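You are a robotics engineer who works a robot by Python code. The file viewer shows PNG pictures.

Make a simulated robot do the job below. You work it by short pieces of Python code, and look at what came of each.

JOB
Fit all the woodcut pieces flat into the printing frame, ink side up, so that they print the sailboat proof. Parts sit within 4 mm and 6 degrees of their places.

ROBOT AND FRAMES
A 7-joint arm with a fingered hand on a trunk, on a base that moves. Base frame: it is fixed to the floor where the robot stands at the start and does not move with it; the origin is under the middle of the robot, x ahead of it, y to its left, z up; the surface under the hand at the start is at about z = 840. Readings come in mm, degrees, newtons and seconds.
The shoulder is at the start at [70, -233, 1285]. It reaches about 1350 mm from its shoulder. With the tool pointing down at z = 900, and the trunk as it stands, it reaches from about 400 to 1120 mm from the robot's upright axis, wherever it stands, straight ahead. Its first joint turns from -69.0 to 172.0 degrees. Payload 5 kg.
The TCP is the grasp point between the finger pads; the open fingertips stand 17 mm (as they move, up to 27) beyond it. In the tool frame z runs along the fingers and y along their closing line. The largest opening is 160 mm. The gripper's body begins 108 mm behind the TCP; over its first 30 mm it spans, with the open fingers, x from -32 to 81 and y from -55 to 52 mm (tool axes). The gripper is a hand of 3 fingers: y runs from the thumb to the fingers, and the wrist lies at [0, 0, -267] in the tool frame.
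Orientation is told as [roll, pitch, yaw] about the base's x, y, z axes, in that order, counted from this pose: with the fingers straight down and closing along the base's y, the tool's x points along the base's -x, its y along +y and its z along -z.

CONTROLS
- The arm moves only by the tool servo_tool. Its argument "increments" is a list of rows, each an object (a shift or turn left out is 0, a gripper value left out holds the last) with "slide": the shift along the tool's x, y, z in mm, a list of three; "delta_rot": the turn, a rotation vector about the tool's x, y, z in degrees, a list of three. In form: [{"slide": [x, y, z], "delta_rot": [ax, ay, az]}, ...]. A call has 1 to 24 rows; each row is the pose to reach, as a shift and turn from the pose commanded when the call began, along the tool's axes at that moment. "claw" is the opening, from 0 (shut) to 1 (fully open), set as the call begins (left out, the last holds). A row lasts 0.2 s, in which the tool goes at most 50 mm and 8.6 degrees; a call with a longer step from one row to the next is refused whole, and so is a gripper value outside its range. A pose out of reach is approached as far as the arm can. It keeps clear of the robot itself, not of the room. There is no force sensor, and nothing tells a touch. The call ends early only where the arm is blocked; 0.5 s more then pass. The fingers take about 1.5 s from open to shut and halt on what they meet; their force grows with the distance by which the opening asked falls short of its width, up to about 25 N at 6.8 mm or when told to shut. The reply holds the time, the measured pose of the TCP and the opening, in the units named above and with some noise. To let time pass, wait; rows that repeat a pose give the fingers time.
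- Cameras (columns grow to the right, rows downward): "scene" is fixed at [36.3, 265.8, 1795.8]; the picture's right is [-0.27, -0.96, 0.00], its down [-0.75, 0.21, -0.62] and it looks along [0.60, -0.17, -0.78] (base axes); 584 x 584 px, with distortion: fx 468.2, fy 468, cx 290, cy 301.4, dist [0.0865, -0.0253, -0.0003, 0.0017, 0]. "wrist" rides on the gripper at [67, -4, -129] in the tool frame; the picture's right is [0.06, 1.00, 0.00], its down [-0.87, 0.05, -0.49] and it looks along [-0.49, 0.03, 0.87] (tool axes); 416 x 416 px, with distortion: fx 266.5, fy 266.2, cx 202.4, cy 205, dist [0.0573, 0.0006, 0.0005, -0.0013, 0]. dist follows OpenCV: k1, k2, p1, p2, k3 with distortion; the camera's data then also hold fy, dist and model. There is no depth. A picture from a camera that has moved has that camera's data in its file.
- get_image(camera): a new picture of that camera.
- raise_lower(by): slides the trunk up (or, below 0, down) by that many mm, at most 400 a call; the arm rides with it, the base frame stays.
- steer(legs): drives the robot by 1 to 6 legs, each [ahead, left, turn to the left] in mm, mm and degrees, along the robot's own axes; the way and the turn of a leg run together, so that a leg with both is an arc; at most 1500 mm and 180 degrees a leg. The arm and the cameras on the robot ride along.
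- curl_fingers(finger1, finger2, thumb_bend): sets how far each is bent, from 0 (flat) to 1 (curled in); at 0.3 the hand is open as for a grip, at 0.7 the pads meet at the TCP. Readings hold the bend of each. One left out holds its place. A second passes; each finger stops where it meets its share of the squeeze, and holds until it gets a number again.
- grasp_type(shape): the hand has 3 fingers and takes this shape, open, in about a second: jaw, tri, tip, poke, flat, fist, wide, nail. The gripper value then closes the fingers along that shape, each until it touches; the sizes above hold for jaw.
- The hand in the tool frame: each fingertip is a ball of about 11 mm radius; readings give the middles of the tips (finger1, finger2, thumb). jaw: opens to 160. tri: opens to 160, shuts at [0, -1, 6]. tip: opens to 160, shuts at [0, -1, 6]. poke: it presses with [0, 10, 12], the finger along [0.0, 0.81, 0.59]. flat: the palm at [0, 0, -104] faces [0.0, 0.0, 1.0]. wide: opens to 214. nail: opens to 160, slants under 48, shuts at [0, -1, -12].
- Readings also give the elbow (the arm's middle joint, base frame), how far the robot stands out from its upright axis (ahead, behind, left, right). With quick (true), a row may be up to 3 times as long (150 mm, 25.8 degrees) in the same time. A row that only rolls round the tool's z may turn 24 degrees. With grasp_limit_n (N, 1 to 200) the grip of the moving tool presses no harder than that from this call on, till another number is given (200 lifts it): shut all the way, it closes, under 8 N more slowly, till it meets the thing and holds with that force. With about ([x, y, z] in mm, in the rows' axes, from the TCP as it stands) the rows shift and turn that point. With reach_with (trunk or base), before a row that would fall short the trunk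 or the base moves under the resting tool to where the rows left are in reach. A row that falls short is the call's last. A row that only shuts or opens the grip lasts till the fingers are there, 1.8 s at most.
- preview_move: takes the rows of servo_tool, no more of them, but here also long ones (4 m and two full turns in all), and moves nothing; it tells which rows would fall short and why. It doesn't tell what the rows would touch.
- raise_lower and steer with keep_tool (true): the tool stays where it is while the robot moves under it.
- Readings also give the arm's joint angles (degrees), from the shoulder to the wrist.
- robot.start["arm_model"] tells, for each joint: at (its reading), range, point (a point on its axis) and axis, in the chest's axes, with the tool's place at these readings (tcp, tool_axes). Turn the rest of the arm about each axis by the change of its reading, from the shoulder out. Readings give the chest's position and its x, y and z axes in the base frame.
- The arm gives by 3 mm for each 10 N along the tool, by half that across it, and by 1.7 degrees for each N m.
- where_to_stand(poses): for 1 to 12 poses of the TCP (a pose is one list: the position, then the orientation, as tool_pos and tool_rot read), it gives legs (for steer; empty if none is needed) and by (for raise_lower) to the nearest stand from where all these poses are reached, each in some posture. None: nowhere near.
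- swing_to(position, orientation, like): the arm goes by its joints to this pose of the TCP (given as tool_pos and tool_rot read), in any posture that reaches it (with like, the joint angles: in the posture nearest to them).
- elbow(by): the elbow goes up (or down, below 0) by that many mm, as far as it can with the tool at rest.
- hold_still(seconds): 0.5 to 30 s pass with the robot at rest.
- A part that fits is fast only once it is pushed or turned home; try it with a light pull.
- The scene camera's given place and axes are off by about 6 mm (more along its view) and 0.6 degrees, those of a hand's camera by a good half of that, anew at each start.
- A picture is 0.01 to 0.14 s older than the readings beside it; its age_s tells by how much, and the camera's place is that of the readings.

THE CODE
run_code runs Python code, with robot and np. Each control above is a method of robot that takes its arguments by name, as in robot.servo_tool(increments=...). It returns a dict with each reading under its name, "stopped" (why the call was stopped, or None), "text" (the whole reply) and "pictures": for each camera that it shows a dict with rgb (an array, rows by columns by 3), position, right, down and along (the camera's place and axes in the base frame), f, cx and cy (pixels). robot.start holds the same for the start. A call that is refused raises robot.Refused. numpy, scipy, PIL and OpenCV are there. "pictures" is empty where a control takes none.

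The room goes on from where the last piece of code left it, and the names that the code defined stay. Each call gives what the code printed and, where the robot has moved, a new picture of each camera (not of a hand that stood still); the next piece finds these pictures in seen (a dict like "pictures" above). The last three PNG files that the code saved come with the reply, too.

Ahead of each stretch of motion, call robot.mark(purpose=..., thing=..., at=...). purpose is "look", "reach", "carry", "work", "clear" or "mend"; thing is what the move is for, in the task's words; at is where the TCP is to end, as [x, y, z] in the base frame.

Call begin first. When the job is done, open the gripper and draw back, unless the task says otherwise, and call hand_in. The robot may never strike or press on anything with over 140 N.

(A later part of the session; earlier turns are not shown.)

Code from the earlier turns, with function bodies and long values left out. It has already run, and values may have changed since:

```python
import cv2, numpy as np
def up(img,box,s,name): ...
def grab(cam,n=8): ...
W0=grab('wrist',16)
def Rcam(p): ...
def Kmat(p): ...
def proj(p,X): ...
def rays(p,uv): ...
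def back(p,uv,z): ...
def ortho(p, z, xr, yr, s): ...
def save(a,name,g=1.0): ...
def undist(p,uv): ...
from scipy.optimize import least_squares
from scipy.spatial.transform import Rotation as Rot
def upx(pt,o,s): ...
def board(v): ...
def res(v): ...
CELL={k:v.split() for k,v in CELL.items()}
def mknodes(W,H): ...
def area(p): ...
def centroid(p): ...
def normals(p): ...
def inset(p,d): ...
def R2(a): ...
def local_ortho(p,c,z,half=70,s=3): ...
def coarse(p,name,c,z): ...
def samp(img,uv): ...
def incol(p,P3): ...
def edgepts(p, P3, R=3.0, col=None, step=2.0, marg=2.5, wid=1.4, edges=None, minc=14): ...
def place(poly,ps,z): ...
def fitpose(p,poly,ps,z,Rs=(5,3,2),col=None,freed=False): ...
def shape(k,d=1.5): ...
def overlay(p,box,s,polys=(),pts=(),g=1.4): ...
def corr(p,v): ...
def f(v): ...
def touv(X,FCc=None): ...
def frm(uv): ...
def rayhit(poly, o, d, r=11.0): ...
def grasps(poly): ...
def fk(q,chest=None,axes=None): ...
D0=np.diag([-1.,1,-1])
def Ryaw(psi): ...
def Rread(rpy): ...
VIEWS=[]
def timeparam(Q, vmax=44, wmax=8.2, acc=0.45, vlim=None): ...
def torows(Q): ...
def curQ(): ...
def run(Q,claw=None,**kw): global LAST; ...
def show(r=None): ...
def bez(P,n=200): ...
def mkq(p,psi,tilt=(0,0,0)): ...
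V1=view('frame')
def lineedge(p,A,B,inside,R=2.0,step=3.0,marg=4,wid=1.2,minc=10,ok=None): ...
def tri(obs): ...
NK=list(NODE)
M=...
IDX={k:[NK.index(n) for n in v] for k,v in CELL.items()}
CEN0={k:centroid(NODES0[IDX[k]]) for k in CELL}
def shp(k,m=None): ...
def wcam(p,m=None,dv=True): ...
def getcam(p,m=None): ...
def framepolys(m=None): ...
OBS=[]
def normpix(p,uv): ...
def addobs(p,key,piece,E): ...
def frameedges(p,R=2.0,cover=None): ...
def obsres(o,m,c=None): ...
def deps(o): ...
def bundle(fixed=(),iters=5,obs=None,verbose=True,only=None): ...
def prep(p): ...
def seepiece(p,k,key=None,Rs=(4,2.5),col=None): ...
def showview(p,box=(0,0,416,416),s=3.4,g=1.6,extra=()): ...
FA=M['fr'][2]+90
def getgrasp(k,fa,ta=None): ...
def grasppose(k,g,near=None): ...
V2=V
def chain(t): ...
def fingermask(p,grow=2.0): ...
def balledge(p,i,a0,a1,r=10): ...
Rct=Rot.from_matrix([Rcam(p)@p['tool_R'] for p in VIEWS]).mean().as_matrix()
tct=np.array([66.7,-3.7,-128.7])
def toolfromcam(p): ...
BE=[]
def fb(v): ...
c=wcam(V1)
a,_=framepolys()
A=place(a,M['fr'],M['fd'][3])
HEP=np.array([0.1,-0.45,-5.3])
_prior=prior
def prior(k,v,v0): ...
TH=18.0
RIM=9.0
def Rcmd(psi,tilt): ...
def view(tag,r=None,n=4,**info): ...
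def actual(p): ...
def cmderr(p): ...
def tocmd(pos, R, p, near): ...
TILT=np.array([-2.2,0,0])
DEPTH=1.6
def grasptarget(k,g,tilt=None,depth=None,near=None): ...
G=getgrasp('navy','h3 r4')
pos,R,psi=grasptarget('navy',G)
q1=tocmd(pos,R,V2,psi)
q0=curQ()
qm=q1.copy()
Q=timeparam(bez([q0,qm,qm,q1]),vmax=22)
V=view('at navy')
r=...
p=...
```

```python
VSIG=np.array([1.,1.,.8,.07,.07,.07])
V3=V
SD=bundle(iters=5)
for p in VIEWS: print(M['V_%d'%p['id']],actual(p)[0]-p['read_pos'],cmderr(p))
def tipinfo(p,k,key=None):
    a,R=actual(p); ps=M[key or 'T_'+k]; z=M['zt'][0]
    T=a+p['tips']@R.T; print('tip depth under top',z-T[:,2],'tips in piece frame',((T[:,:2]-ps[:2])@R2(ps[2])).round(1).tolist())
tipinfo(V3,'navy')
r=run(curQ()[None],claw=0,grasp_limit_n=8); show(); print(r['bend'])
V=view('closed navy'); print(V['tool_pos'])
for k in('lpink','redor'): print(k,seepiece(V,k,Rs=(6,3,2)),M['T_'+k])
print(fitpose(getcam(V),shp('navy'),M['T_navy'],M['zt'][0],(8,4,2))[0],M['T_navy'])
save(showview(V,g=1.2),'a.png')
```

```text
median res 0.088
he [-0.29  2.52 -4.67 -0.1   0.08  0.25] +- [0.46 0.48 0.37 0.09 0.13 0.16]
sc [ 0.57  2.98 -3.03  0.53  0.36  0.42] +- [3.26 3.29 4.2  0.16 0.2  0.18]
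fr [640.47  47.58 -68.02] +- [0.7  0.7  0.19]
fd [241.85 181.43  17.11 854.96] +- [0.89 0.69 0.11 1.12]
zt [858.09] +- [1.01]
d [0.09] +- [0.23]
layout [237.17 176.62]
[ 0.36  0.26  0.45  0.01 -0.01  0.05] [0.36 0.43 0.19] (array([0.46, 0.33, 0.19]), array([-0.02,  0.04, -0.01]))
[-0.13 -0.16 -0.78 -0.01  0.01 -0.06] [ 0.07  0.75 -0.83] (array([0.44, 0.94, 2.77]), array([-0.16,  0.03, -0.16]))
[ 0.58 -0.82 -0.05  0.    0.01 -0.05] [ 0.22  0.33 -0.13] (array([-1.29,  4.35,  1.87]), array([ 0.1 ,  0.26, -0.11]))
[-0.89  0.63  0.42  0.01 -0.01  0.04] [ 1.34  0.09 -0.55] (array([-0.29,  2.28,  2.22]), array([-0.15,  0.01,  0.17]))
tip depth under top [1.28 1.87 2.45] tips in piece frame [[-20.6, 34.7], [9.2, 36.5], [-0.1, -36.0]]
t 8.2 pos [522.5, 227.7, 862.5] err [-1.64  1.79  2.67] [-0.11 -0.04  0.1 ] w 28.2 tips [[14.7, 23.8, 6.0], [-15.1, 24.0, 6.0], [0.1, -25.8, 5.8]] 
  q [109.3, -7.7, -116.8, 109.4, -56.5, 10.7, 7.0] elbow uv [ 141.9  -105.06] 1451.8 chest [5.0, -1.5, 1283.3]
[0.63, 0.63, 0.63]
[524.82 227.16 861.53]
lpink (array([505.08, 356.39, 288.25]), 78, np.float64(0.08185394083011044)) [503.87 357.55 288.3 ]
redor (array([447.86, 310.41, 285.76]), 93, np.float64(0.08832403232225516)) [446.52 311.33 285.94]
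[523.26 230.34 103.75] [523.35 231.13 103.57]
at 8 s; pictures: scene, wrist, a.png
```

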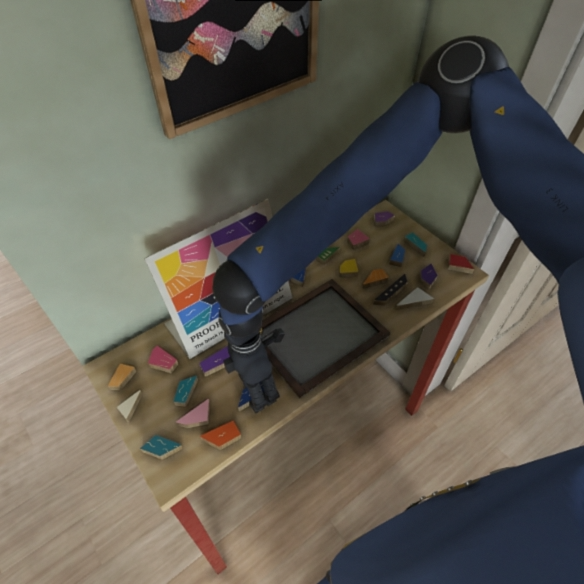

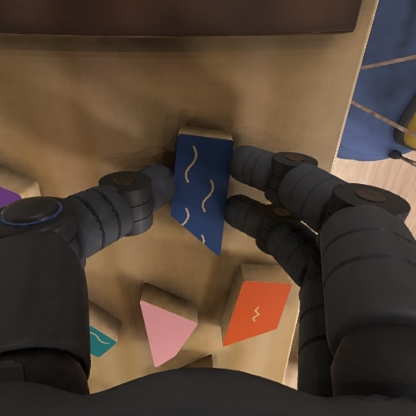

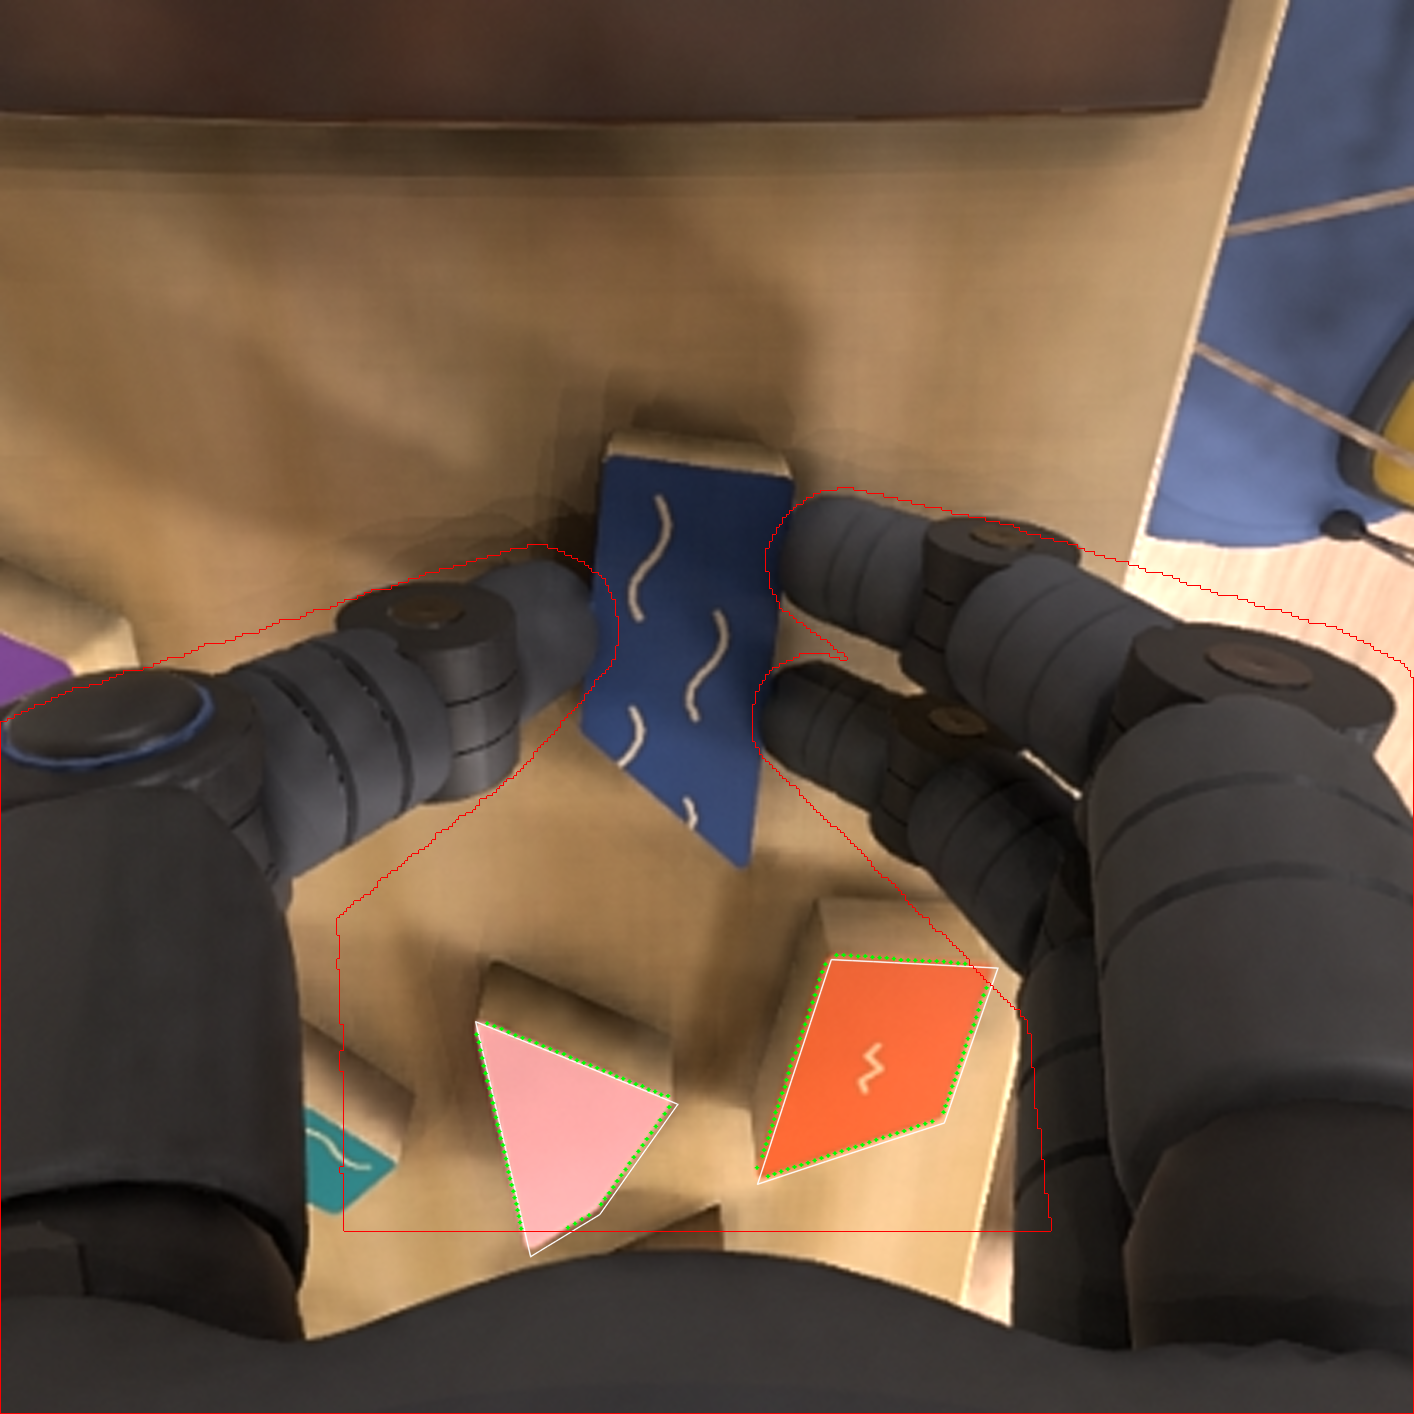

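```python
def cdist(c,col):
    s=np.clip((c@col)/(col@col),0.68,1.3); return np.linalg.norm(c-s[:,None]*col,axis=1)
def edgepts(p,P3,R=3.0,col=None,step=2.0,marg=3.0,wid=1.4,edges=None,minc=10):
    img=p['rgb']; H,W=img.shape[:2]
    if col is None: col=incol(p,P3)
    out=[]
    if col is None: return out
    cuv=proj(p,P3.mean(0)); n=len(P3)
    ts=np.arange(-R-wid,R+wid+0.01,0.1); k=int(round(wid/0.1))
    for i in range(n):
        if edges is not None and i not in edges: continue
        A,B=P3[i],P3[(i+1)%n]; a,b=proj(p,A),proj(p,B); L=np.linalg.norm(b-a)
        if L<2*marg+1 or L>2000: continue
        t=(b-a)/L; nn=np.array([t[1],-t[0]]); nn*=np.sign(nn@((a+b)/2-cuv))
        ss=np.linspace(marg/L,1-marg/L,max(2,int((L-2*marg)/step)))
        q=proj(p,A+ss[:,None]*(B-A))
        g=q[:,None,:]+ts[None,:,None]*nn
        pr=(samp(img,g)+samp(img,g+0.7*t)+samp(img,g-0.7*t))/3
        for j in range(len(q)):
            if g[j].min()<1 or g[j][:,0].max()>W-2 or g[j][:,1].max()>H-2: continue
            if p.get('mask') is not None and p['mask'][int(round(q[j,1])),int(round(q[j,0]))]: continue
            f=pr[j]; ci=f[:-2*k]; co=f[2*k:]; cm=f[k:-k]
            din=cdist(ci,col); dout=cdist(co,col)
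            d=co-ci; dd=(d*d).sum(1)+1e-6
            fr=((cm-ci)*d).sum(1)/dd
            idx=np.where((fr[:-1]<0.5)&(fr[1:]>=0.5)&(dout[:-1]>minc)&(din[:-1]<0.35*dout[:-1])&(din[:-1]<20)&(dd[:-1]>minc**2))[0]
            if len(idx)==0: continue
            m=idx[np.argmax((dd[idx]**.5-2*din[idx])*np.exp(-0.5*(ts[k+idx]/(1.5*R))**2))]
            tt=ts[k+m]+0.1*(0.5-fr[m])/(fr[m+1]-fr[m])
            out.append((i,*(q[j]+tt*nn)))
    return out
def Rz(a): return Rot.from_euler('z',a,degrees=True).as_matrix()
def P3of(k,t,R): s=shp(k); return np.c_[s,np.zeros(len(s))]@R.T+t
def lineres(c,A,ii,n):
    R=Rcam(c); B=np.roll(A,-1,0); l=np.cross((A-c['position'])@R.T,(B-c['position'])@R.T); l/=np.linalg.norm(l[:,:2],axis=1)[:,None]
    return (l[ii]*n).sum(1)*c['f']
def fit6(p,k,t,R,sig=(5,5,.5,.5,.5,5),Rs=(6,3,1.5)):
    # pose of a piece's top face (world), with priors on shift and on turn about the base axes
    c=getcam(p); v=np.zeros(6); sig=np.array(sig,float)
    mk=lambda v:(t+v[:3],Rot.from_rotvec(np.radians(v[3:])).as_matrix()@R)
    for Rr in Rs:
        E=np.array(edgepts(c,P3of(k,*mk(v)),Rr))
        if len(E)<8: return None
        ii=E[:,0].astype(int); n=normpix(c,E[:,1:]); w=1/np.sqrt(np.maximum(1,np.bincount(ii)[ii]/12))/0.35
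        for it in range(3):
            rr=lineres(c,P3of(k,*mk(v)),ii,n); ww=w/np.sqrt(1+(rr/(0.25*Rr if it else Rr))**2)
            r=least_squares(lambda v:np.r_[lineres(c,P3of(k,*mk(v)),ii,n)*ww,v/sig],v); v=r.x
    rr=lineres(c,P3of(k,*mk(v)),ii,n)
    return dict(t=mk(v)[0],R=mk(v)[1],v=v,sd=np.sqrt(np.diag(np.linalg.inv(r.jac.T@r.jac))),E=E,res=np.median(np.abs(rr)),cnt=np.bincount(ii,minlength=len(IDX[k])))
HELD={}
def sethold(p,k,f):
    a,R=actual(p); HELD.update(k=k,t=R.T@(f['t']-a),R=R.T@f['R'],tips=p['tips'].copy()); p['held']=dict(HELD)
def heldworld(p):
    a,R=actual(p); return a+R@HELD['t'],R@HELD['R']
def yawof(R): return np.degrees(np.arctan2(R[1,0]-R[0,1],R[0,0]+R[1,1]))
def tiltof(R): return np.degrees(np.arccos(np.clip(R[2,2],-1,1)))
def tipdepth(tips=None):
    T=((HELD['tips'] if tips is None else tips)-HELD['t'])@HELD['R']; return T   # tips in the piece's frame; z<0: under the top
# ---- spacing plan in frame coordinates
def seams():
    out=[]; ks=list(CELL); N=M['nodes']
    for a in ks:
        A=N[IDX[a]]; Na=normals(A)
        for i in range(len(A)):
            p0,p1=A[i],A[(i+1)%len(A)]; L=np.linalg.norm(p1-p0); t=(p1-p0)/L; n=Na[i]; found=False
            for b in ks:
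                if b==a: continue
                B=N[IDX[b]]; Nb=normals(B)
                for j in range(len(B)):
                    q0,q1=B[j],B[(j+1)%len(B)]
                    if Nb[j]@n<-0.999 and abs((q0-p0)@n)<.5 and abs((q1-p0)@n)<.5:
                        lo,hi=max(0,min((q0-p0)@t,(q1-p0)@t)),min(L,max((q0-p0)@t,(q1-p0)@t))
                        if hi-lo>3:
                            found=True
                            if a<b: out.append((a,b,n,p0+lo*t,p0+hi*t))
            if not found: out.append((a,None,n,p0,p1))
    return out
def Bframe(k):
    ps=M['B_'+k]; return np.r_[(ps[:2]-M['fr'][:2])@R2(M['fr'][2])-CEN0[k],(ps[2]-M['fr'][2]+180)%360-180]
def disp(k,d,X): return d[:2]+np.radians(d[2])*np.array([-(X-CEN0[k])[1],(X-CEN0[k])[0]])
def gaps(D,SE):
    half=M['nodes'][NK.index('TL')]; cl=M['fd'][:2]/2-half; out=[]
    for a,b,n,X0,X1 in SE:
        for X in(X0,X1):
            g=M['d'][0]-disp(a,D[a],X)@n
            if b is None: g+=cl@np.abs(n) if np.abs(n).max()>0.99 else cl.mean()
            else: g+=M['d'][0]+disp(b,D[b],X)@n
            out.append(g)
    return np.array(out).reshape(-1,2)
PLACED=[]
def plan():
    SE=seams(); free=[k for k in CELL if k not in PLACED]; D0_={k:Bframe(k) for k in PLACED}
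    def mk(v): return {**D0_,**{k:v[3*i:3*i+3] for i,k in enumerate(free)}}
    g0=gaps(mk(np.zeros(3*len(free))),SE).ravel(); J=np.array([gaps(mk(e),SE).ravel()-g0 for e in np.eye(3*len(free))]).T
    off=np.repeat([0.5 if s[1] is None else 0 for s in SE],2)
    f=lambda v:np.r_[np.exp(-np.clip((g0+J@v-off),-3,9)/1.0),v*np.tile([.03,.03,.15],len(free))]
    v=least_squares(f,np.zeros(3*len(free))).x; D=mk(v)
    return D,SE,gaps(D,SE)
def Bworld(k,d): return np.r_[R2(M['fr'][2])@(CEN0[k]+d[:2])+M['fr'][:2],M['fr'][2]+d[2]]
V4=V
SD=bundle(iters=3); M['zb'][0]=M['fd'][3]-RIM+TH
ps=M['T_navy']; f=fit6(V4,'navy',np.r_[ps[:2],M['zt'][0]],Rz(ps[2]),sig=(5,5,.2,.2,.2,5)); print(f['v'],f['sd'],f['cnt'],f['res']); sethold(V4,'navy',f); print(tipdepth())
D,SE,Gp=plan(); print({k:v.round(1).tolist() for k,v in D.items()}); print(len(SE),'seams',np.percentile([g.mean() for s,g in zip(SE,Gp) if s[1]],[0,50,100]),'rim',np.percentile([g.mean() for s,g in zip(SE,Gp) if not s[1]],[0,50,100]))
def toolfor(ps,ztop):
    R=Rz(ps[2])@HELD['R'].T; return np.r_[ps[:2],ztop]-R@HELD['t'],R
def arc(q0,q1,zc,lift=25,via=None):
    # rise, travel and turn, sink: one smooth curve
    s=np.linspace(0,1,400); sm=lambda x:(lambda x:x*x*(3-2*x))(np.clip(x,0,1))
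    h=sm((s-0.10)/0.82); Q=q0+h[:,None]*(q1-q0)
    if via is not None: Q[:,:2]+=(4*h*(1-h))[:,None]*np.asarray(via)
    up=np.sin(np.clip(s/0.32,0,1)*np.pi/2); dn=np.sin(np.clip((1-s)/0.32,0,1)*np.pi/2)
    Q[:,2]=np.where(s<0.5,q0[2]+(zc-q0[2])*up,q1[2]+(zc-q1[2])*dn)
    return Q
def hoverq(k,d,off,ztop,near,p):
    ps=Bworld(k,d+np.r_[off,0]); pos,R=toolfor(ps,ztop); return tocmd(pos,R,p,near),pos
q1,pos=hoverq('navy',D['navy'],[3,3],M['fd'][3]+TH+10,FA-86,V4); print(q1)
Q=timeparam(arc(curQ(),q1,q1[2]+25)); print(len(Q),robot.preview_move(increments=torows(Q[:24]))['text'])
robot.mark(purpose='carry',thing='navy woodcut piece',at=(pos-[0,0,13]).tolist())
r=run(Q); show()
V=view('hover navy'); print(V['tool_pos'])
save(showview(V,g=1.5,extra=[P3of('navy',*heldworld(V))]),'a.png')
```

```text
median res 0.087
he [-0.3   2.58 -4.63 -0.11  0.04  0.26] +- [0.46 0.47 0.36 0.09 0.13 0.16]
sc [ 0.49  3.14 -2.85  0.54  0.35  0.39] +- [3.22 3.26 4.15 0.16 0.2  0.17]
fr [640.77  47.48 -68.06] +- [0.66 0.67 0.19]
fd [241.85 181.54  17.12 854.83] +- [0.86 0.67 0.11 1.06]
zt [857.9] +- [0.94]
d [0.1] +- [0.23]
layout [237.36 176.84]
[-1.06 -0.2   0.22  0.15  0.08  0.15] [0.05 0.07 0.16 0.17 0.19 0.09] [26 25 18 23] 0.09163575425267076
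[[-20.32  21.98  -1.28]
 [  9.37  24.5   -1.53]
 [ -1.92 -26.31  -2.98]]
{'yellow': [1.2, 1.2, -0.1], 'magenta': [0.6, 1.3, -0.1], 'lorange': [0.7, 0.7, -0.1], 'orange': [0.9, 0.3, -0.0], 'redor': [1.0, -0.1, -0.0], 'red': [0.5, -0.4, 0.1], 'cream': [0.4, 0.2, -0.1], 'white': [-0.1, -0.4, 0.1], 'purple1': [-0.4, 1.1, 0.2], 'dpurple': [-0.8, 1.0, 0.2], 'lpink': [-0.1, 0.8, 0.2], 'purple2': [-1.0, 0.4, 0.1], 'pink': [-0.3, 0.2, 0.2], 'green': [-0.8, -0.3, 0.3], 'hull': [0.2, -0.9, 0.1], 'lblue': [1.0, -0.8, 0.0], 'teal1': [0.8, -1.2, 0.0], 'blue': [0.2, -1.4, 0.0], 'teal2': [-0.4, -1.4, 0.0], 'navy': [-0.9, -1.1, 0.1], 'teal3': [-0.9, -0.8, 0.1]}
57 seams [0.52 0.81 1.2 ] rim [1.02 1.35 1.59]
[543.44 100.53 884.54 -63.64  -2.14   0.62   0.  ]
24 every row is in reach
fingertips at the last pose, as now bent (base frame): [[558.0, 127.0, 882.0], [571.0, 100.0, 881.0], [519.0, 91.0, 881.0]]
t 13.4 pos [542.5, 101.8, 885.1] err [-0.94  1.27  0.56] [0.1  0.2  0.03] w 28.0 tips [[14.7, 23.8, 6.0], [-15.1, 24.0, 6.0], [0.1, -25.8, 5.8]] 
  q [100.6, 10.6, -106.3, 120.9, -71.6, -0.4, 172.7] elbow uv [ 317.48 -148.93] 1378.5 chest [6.3, -2.9, 1283.5]
[542.55 103.03 886.41]
at 13 s; pictures: scene, wrist, a.png
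```

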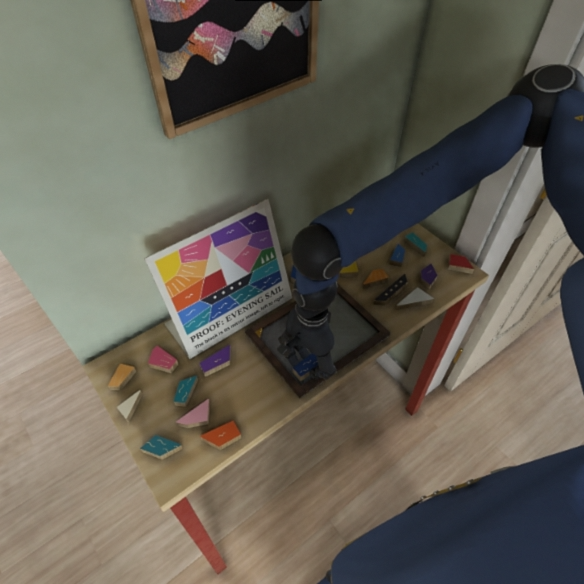

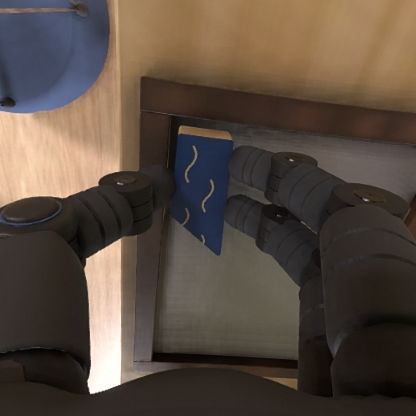

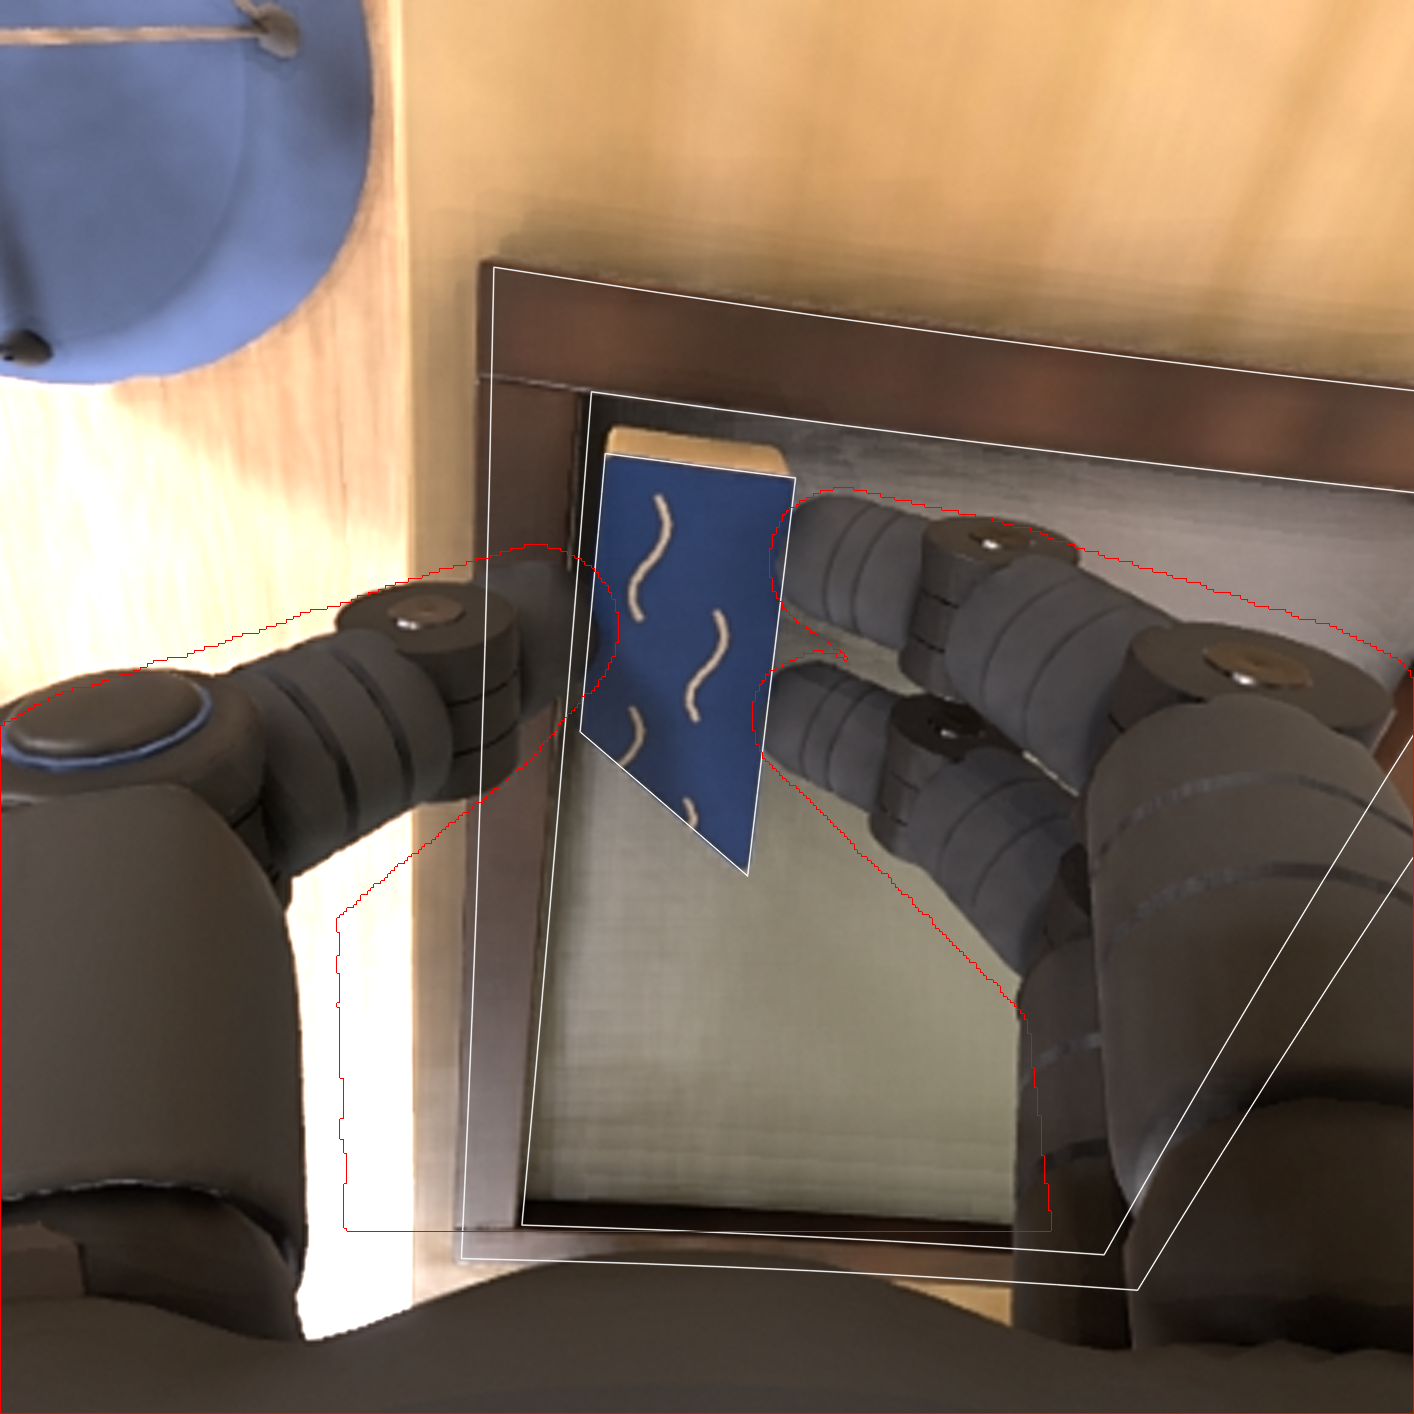

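```python
def prismmask(c,tops,grow=2):
    m=np.zeros((416,416),np.uint8)
    for A,dz in tops:
        uv=proj(c,np.r_[A,A-dz])
        if uv.min()>-5000: cv2.fillConvexPoly(m,cv2.convexHull(np.round(uv).astype(np.int32)),1)
    return cv2.dilate(m,np.ones((2*grow+1,2*grow+1),np.uint8))
def lineedge2(p,A,B,inside,R,pol,step=3.0,marg=5,wid=1.2,minc=7):
    # pol=+1: brighter outside the rim, -1: darker outside
    img=p['rgb']; H,W=img.shape[:2]
    s=np.linspace(0,1,500); X=A+s[:,None]*(B-A); q=proj(p,X)
    good=(q[:,0]>R+4)&(q[:,0]<W-R-5)&(q[:,1]>R+4)&(q[:,1]<H-R-5)
    if good.sum()<5: return []
    X=X[good]; q=q[good]; c=np.r_[0,np.cumsum(np.linalg.norm(np.diff(q,axis=0),axis=1))]
    cs=np.arange(marg,c[-1]-marg,step)
    if len(cs)==0: return []
    X=np.stack([np.interp(cs,c,X[:,j]) for j in range(3)],1)
    q=proj(p,X); t=proj(p,X+(B-A)*1e-3)-q; t/=np.linalg.norm(t,axis=1)[:,None]
    nn=np.c_[t[:,1],-t[:,0]]; nn*=-np.sign(((proj(p,X+inside)-q)*nn).sum(1))[:,None]
    ts=np.arange(-R-wid,R+wid+0.01,0.1); k=int(round(wid/0.1))
    g=q[:,None,:]+ts[None,:,None]*nn[:,None,:]
    pr=(samp(img,g)+samp(img,g+t[:,None,:])+samp(img,g-t[:,None,:]))/3
    out=[]
    for j in range(len(q)):
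        gi=np.round(g[j][[0,len(ts)//2,-1]]).astype(int)
        if p['mask'][gi[:,1],gi[:,0]].any(): continue
        f=pr[j]; ci=f[:-2*k]; co=f[2*k:]; cm=f[k:-k]; d=co-ci; dd=(d*d).sum(1)+1e-6; fr=((cm-ci)*d).sum(1)/dd
        okk=(ci[:,0]>1.08*ci[:,1])&(ci[:,0]>22)&(ci[:,1]<110)&((d[:,:2].sum(1)*pol>0) if pol else True)
        idx=np.where((fr[:-1]<0.5)&(fr[1:]>=0.5)&(dd[:-1]>minc**2)&okk[:-1])[0]
        if len(idx)==0: continue
        m=idx[np.argmax(dd[idx]**.5*np.exp(-0.5*(ts[k+idx]/(1.5*R))**2))]
        out.append(q[j]+(ts[k+m]+0.1*(0.5-fr[m])/(fr[m+1]-fr[m]))*nn[j])
    return out
def framelines(m):
    a,b=framepolys(m); z=m['fd'][3]
    A=np.r_[place(a,m['fr'],z),place(b,m['fr'],z),place(b,m['fr'],m['zt'][0]-TH)]
    return A,np.r_[np.roll(A[:4],-1,0),np.roll(A[4:8],-1,0),np.roll(A[8:],-1,0)]
def Btop(k): return place(shp(k),M['B_'+k],M['zb'][0])
def heldprism(p):
    t,R=heldworld(p); return (P3of(HELD['k'],t,R),R[:,2]*TH)
def frameedges2(p,R,inner=True,held=True):
    c=getcam(p); tops=[(Btop(k),np.array([0,0,TH])) for k in PLACED]+([heldprism(p)] if HELD and held else [])
    c['mask']=p['mask']|prismmask(c,tops)
    A,B=framelines(M); N=normals(A[:4,:2]); E=[]
    for i in range(4):
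        j=4+i if (c['position'][:2]-A[4+i,:2])@N[i]<0 else 8+i
        for uv in lineedge2(c,A[j],B[j],np.r_[-N[i],0],R,1,minc=25): E.append((j,*uv))
        if inner:
            a,b=A[i],B[i]
            if i==0: a=a+(b-a)*0.1
            if i==3: b=b+(a-b)*0.13
            vis=(c['position'][:2]-a[:2])@N[i]<-15
            for uv in lineedge2(c,a,b,np.r_[N[i],0],R,-1 if vis else 0): E.append((i,*uv))
    return E
_obsres=obsres
def obsres(o,m,c=None):
    if o['key']!='fr': return _obsres(o,m,c)
    c=c or getcam(o['view'],m); A,B=framelines(m); R=Rcam(c)
    l=np.cross((A-c['position'])@R.T,(B-c['position'])@R.T); l/=np.linalg.norm(l[:,:2],axis=1)[:,None]
    return (l[o['ii']]*o['n']).sum(1)*c['f']
def deps(o):
    p=o['view']; d=['sc'] if p['f']>400 else ['he','V_%d'%p['id']]
    if o['key']=='fr': return d+['fr','fd','zt']
    return d+['nodes','d',o['key']]+(['zt'] if o['key'][0]=='T' else ['zb'] if o['key'][0]=='B' else [])
def mine(p): return [o for o in OBS if o['view'] is p]
VSIG=np.array([1.2,1.2,1.,.12,.12,.12])
V5=V
for R_,inn in((8,False),(4,False),(2,True),(1.5,True)):
    print(addobs(V5,'fr',None,frameedges2(V5,R_,inn))); bundle(obs=mine(V5),only=['V_%d'%V5['id']],verbose=False,iters=3); print(M['V_%d'%V5['id']])
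for p in(W0,V1): addobs(p,'fr',None,frameedges2(p,1.5,held=False))
for p in(V2,V3,V4):
    for R_ in(4,1.5): print(addobs(p,'fr',None,frameedges2(p,R_,held=False)))
SD=bundle(iters=5)
for p in VIEWS: print(M['V_%d'%p['id']],actual(p)[0]-p['read_pos'],cmderr(p))
o=mine(V5)[0]; print({int(i):(int((o['ii']==i).sum()),round(float(np.median(o['res'][o['ii']==i])),2)) for i in np.unique(o['ii'])})
save(showview(V5,g=1.5,extra=[P3of('navy',*heldworld(V5))]),'a.png')
```

```text
146
[ 2.29  1.31 -0.31  0.02 -0.01  0.04]
152
[ 2.3   1.31 -0.31  0.02 -0.01  0.05]
289
[ 2.39  1.37  0.06  0.01 -0.    0.05]
279
[ 2.44  1.39  0.38  0.04 -0.01  0.03]
84
14
102
0
110
15
median res 0.087
he [-0.06  2.65 -4.59 -0.07  0.14  0.18] +- [0.42 0.43 0.34 0.1  0.13 0.16]
sc [ 0.22  2.87 -3.09  0.5   0.38  0.48] +- [3.17 3.26 4.13 0.16 0.2  0.18]
fr [640.05  47.08 -67.94] +- [0.64 0.63 0.18]
fd [241.65 181.32  17.08 855.37] +- [0.76 0.64 0.11 0.88]
zt [857.69] +- [0.92]
d [0.11] +- [0.22]
layout [237.27 176.81]
[ 0.36 -0.13  0.03  0.02 -0.02 -0.03] [ 0.36  0.04 -0.23] (array([ 0.46, -0.06, -0.23]), array([-0.01,  0.02, -0.08]))
[-0.12 -0.78 -0.53 -0.04  0.02 -0.07] [ 0.08  0.13 -0.58] (array([0.46, 0.33, 3.02]), array([-0.19,  0.04, -0.17]))
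[ 0.5  -0.76 -0.4   0.01  0.04 -0.04] [ 0.14  0.39 -0.49] (array([-1.37,  4.41,  1.51]), array([ 0.11,  0.29, -0.1 ]))
[-0.97  0.6   0.18  0.01 -0.02  0.06] [ 1.27  0.06 -0.8 ] (array([-0.37,  2.25,  1.97]), array([-0.16,  0.  ,  0.18]))
[-1.06  0.45  0.18  0.04 -0.03  0.02] [ 1.26 -0.09 -0.8 ] (array([-0.38,  1.7 ,  1.87]), array([-0.13,  0.  ,  0.13]))
[ 1.33  0.44  0.61  0.03 -0.    0.02] [1.38 1.67 1.91] (array([0.44, 2.95, 2.47]), array([ 0.02,  0.02, -0.01]))
{2: (60, -0.05), 3: (67, -0.63), 6: (66, 0.04), 11: (86, 0.08)}
at 13 s; pictures: a.png
```

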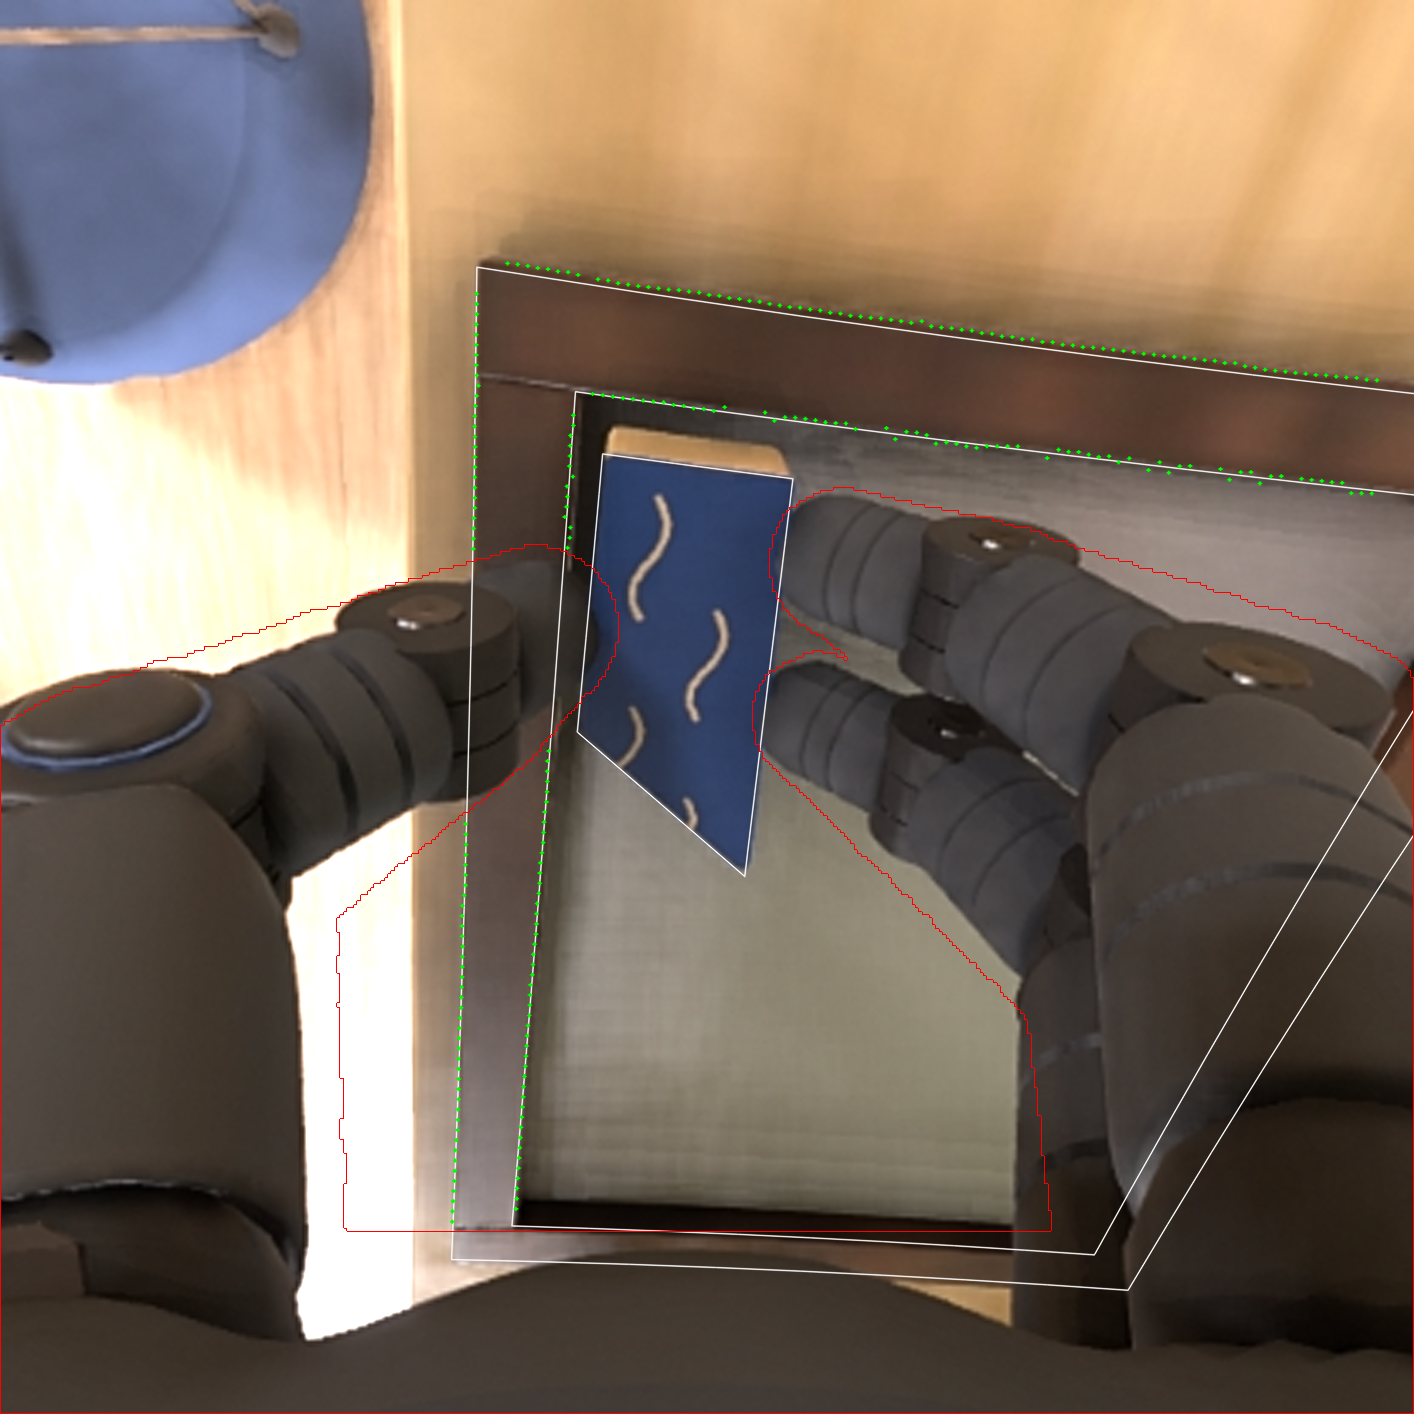

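```python
def refithold(p,sig=(3,3,.15,.15,.15,3),verbose=True):
    t,R=heldworld(p); f=fit6(p,HELD['k'],t,R,sig=sig,Rs=(4,2,1.5)); 
    if verbose: print('in hand: change',f['v'],'cnt',f['cnt'],'res %.2f'%f['res'])
    sethold(p,HELD['k'],f); return f
def pdist(poly,x):
    N=normals(poly); s=((x-poly)*N).sum(1)
    if s.max()<=0: return 0.
    e=np.roll(poly,-1,0)-poly; t=np.clip(((x-poly)*e).sum(1)/(e*e).sum(1),0,1)
    return np.linalg.norm(poly+t[:,None]*e-x,axis=1).min()
RB=np.array([10.3,10.3,11.7])
def lowest(k,d,marg=1.0,offs=((0,0),),T=None,placed=None):
    # lowest height of the piece's top at which the tips (also a little opened) clear rim and neighbours
    T=tipdepth() if T is None else T; zb=M['zb'][0]; z=zb; half=M['fd'][:2]/2; why='bed'
    yd=(T[0,:2]+T[1,:2])/2-T[2,:2]; yd/=np.linalg.norm(yd)
    for off in offs:
      for i in range(3):
        for op in(0,4):
            x=R2(d[2])@(T[i,:2]+yd*op*(1 if i<2 else -1))+CEN0[k]+d[:2]+off; r=RB[i]+marg
            ob=[(max(0,(half-np.abs(x)).min()),M['fd'][3],'rim'),(max(0,((half-np.abs(x)).sum()-20)/2**.5) if x[0]<0<x[1] else 99,M['fd'][3],'rim')]
            for n in (PLACED if placed is None else placed):
                b=Bframe(n) if 'B_'+n in M else np.zeros(3); ob.append((pdist(shp(n)@R2(b[2]).T+CEN0[n]+b[:2],x),zb,n))
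            for h,top,n in ob:
                if h<r:
                    zz=top+np.sqrt(r*r-h*h)-T[i,2]
                    if zz>z: z=zz; why=n
    return z,why
def heldD(p):
    t,R=heldworld(p); k=HELD['k']
    return np.r_[(t[:2]-M['fr'][:2])@R2(M['fr'][2])-CEN0[k],(yawof(R)-M['fr'][2]+180)%360-180],t[2]-M['zb'][0],tiltof(R)
def mygaps(k,d):
    SE=[s for s in seams() if (s[0]==k and (s[1] is None or s[1] in PLACED)) or (s[1]==k and s[0] in PLACED)]
    Dd={n:Bframe(n) for n in PLACED}; Dd[k]=d
    return [((s[1] if s[0]==k else s[0]) or 'rim',g.round(1).tolist()) for s,g in zip(SE,gaps(Dd,SE))]
def locate(p,Rs=(8,4,2,1.5),held=True):
    for R_ in Rs:
        addobs(p,'fr',None,frameedges2(p,R_,R_<3,held)); bundle(obs=mine(p),only=['V_%d'%p['id']],verbose=False,iters=3)
M['zb'][0]=M['fd'][3]-RIM+TH
ps=M['T_navy']; f=fit6(V4,'navy',np.r_[ps[:2],M['zt'][0]],Rz(ps[2]),sig=(5,5,.2,.2,.2,5)); sethold(V4,'navy',f)
refithold(V5); print(tipdepth(),heldD(V5))
D,SE,Gp=plan(); d=D['navy']; z,why=lowest('navy',d); print(d,z-M['zb'][0],why)
def placepath(k,d,off,z,p):
    q0=curQ(); qa,_=hoverq(k,d,off,z,q0[3],p); qb,pos=hoverq(k,d,[0,0],z,q0[3],p)
    qu=qa.copy(); qu[2]=q0[2]-0.3*(q0[2]-qa[2])
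    A=timeparam(bez([q0,qu,qu,qa]),vmax=9,acc=.6)
    return np.r_[A,[qa+(qb-qa)*.6],[qb]],pos
Q,pos=placepath('navy',d,[2.5,2.5],z,V5); print(Q)
r=run(Q); show()
V=view('place navy'); M['V_%d'%V['id']][:]=M['V_%d'%V5['id']]; locate(V,(5,3,1.5)); refithold(V); print(M['V_%d'%V['id']],cmderr(V)); dd=heldD(V); print(dd,d,mygaps('navy',dd[0]))
save(showview(V,g=1.5,extra=[P3of('navy',*heldworld(V))]),'a.png')
```

```text
in hand: change [-0.03  0.03  0.15 -0.1  -0.06  0.02] cnt [29 25 16 25] res 0.11
[[-20.11  21.59  -1.36]
 [  9.59  24.04  -1.68]
 [ -1.82 -26.74  -3.05]] (array([ 0.62,  4.17, -0.03]), np.float64(18.995767426032103), np.float64(0.1278711641405247))
[-0.84 -1.05  0.1 ] 6.754911380312592 rim
[[541.95  99.13 881.65 -63.54  -2.05   0.6   -0.  ]
 [541.32  98.55 875.85 -63.51  -2.01   0.59  -0.  ]
 [541.31  98.54 872.3  -63.5   -2.01   0.59  -0.  ]
 [539.36  99.37 872.3  -63.5   -2.01   0.59  -0.  ]
 [538.06  99.92 872.3  -63.5   -2.01   0.59  -0.  ]]
t 14.8 pos [537.6, 102.4, 875.0] err [-0.46  2.48  2.7 ] [ 0.09  0.06 -0.01] w 28.1 tips [[14.7, 23.8, 6.0], [-15.1, 24.0, 6.0], [0.2, -24.4, 3.6]] 
  q [99.7, 10.4, -106.8, 121.1, -71.5, -1.5, 172.8] elbow uv [ 312.53 -145.42] 1368.6 chest [5.8, -3.0, 1283.6]
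in hand: change [ 0.24  0.11  0.14 -0.1  -0.06 -0.04] cnt [28 25 17 20] res 0.10
[ 1.65  0.56 -1.07 -0.07  0.01  0.04] (array([0.65, 2.25, 1.26]), array([0.01, 0.02, 0.12]))
(array([-0.13, -0.84,  0.19]), np.float64(5.688581658631051), np.float64(0.11852267180982014)) [-0.84 -1.05  0.1 ] [('rim', [2.1, 2.2]), ('rim', [1.4, 1.6])]
at 15 s; pictures: scene, wrist, a.png
```

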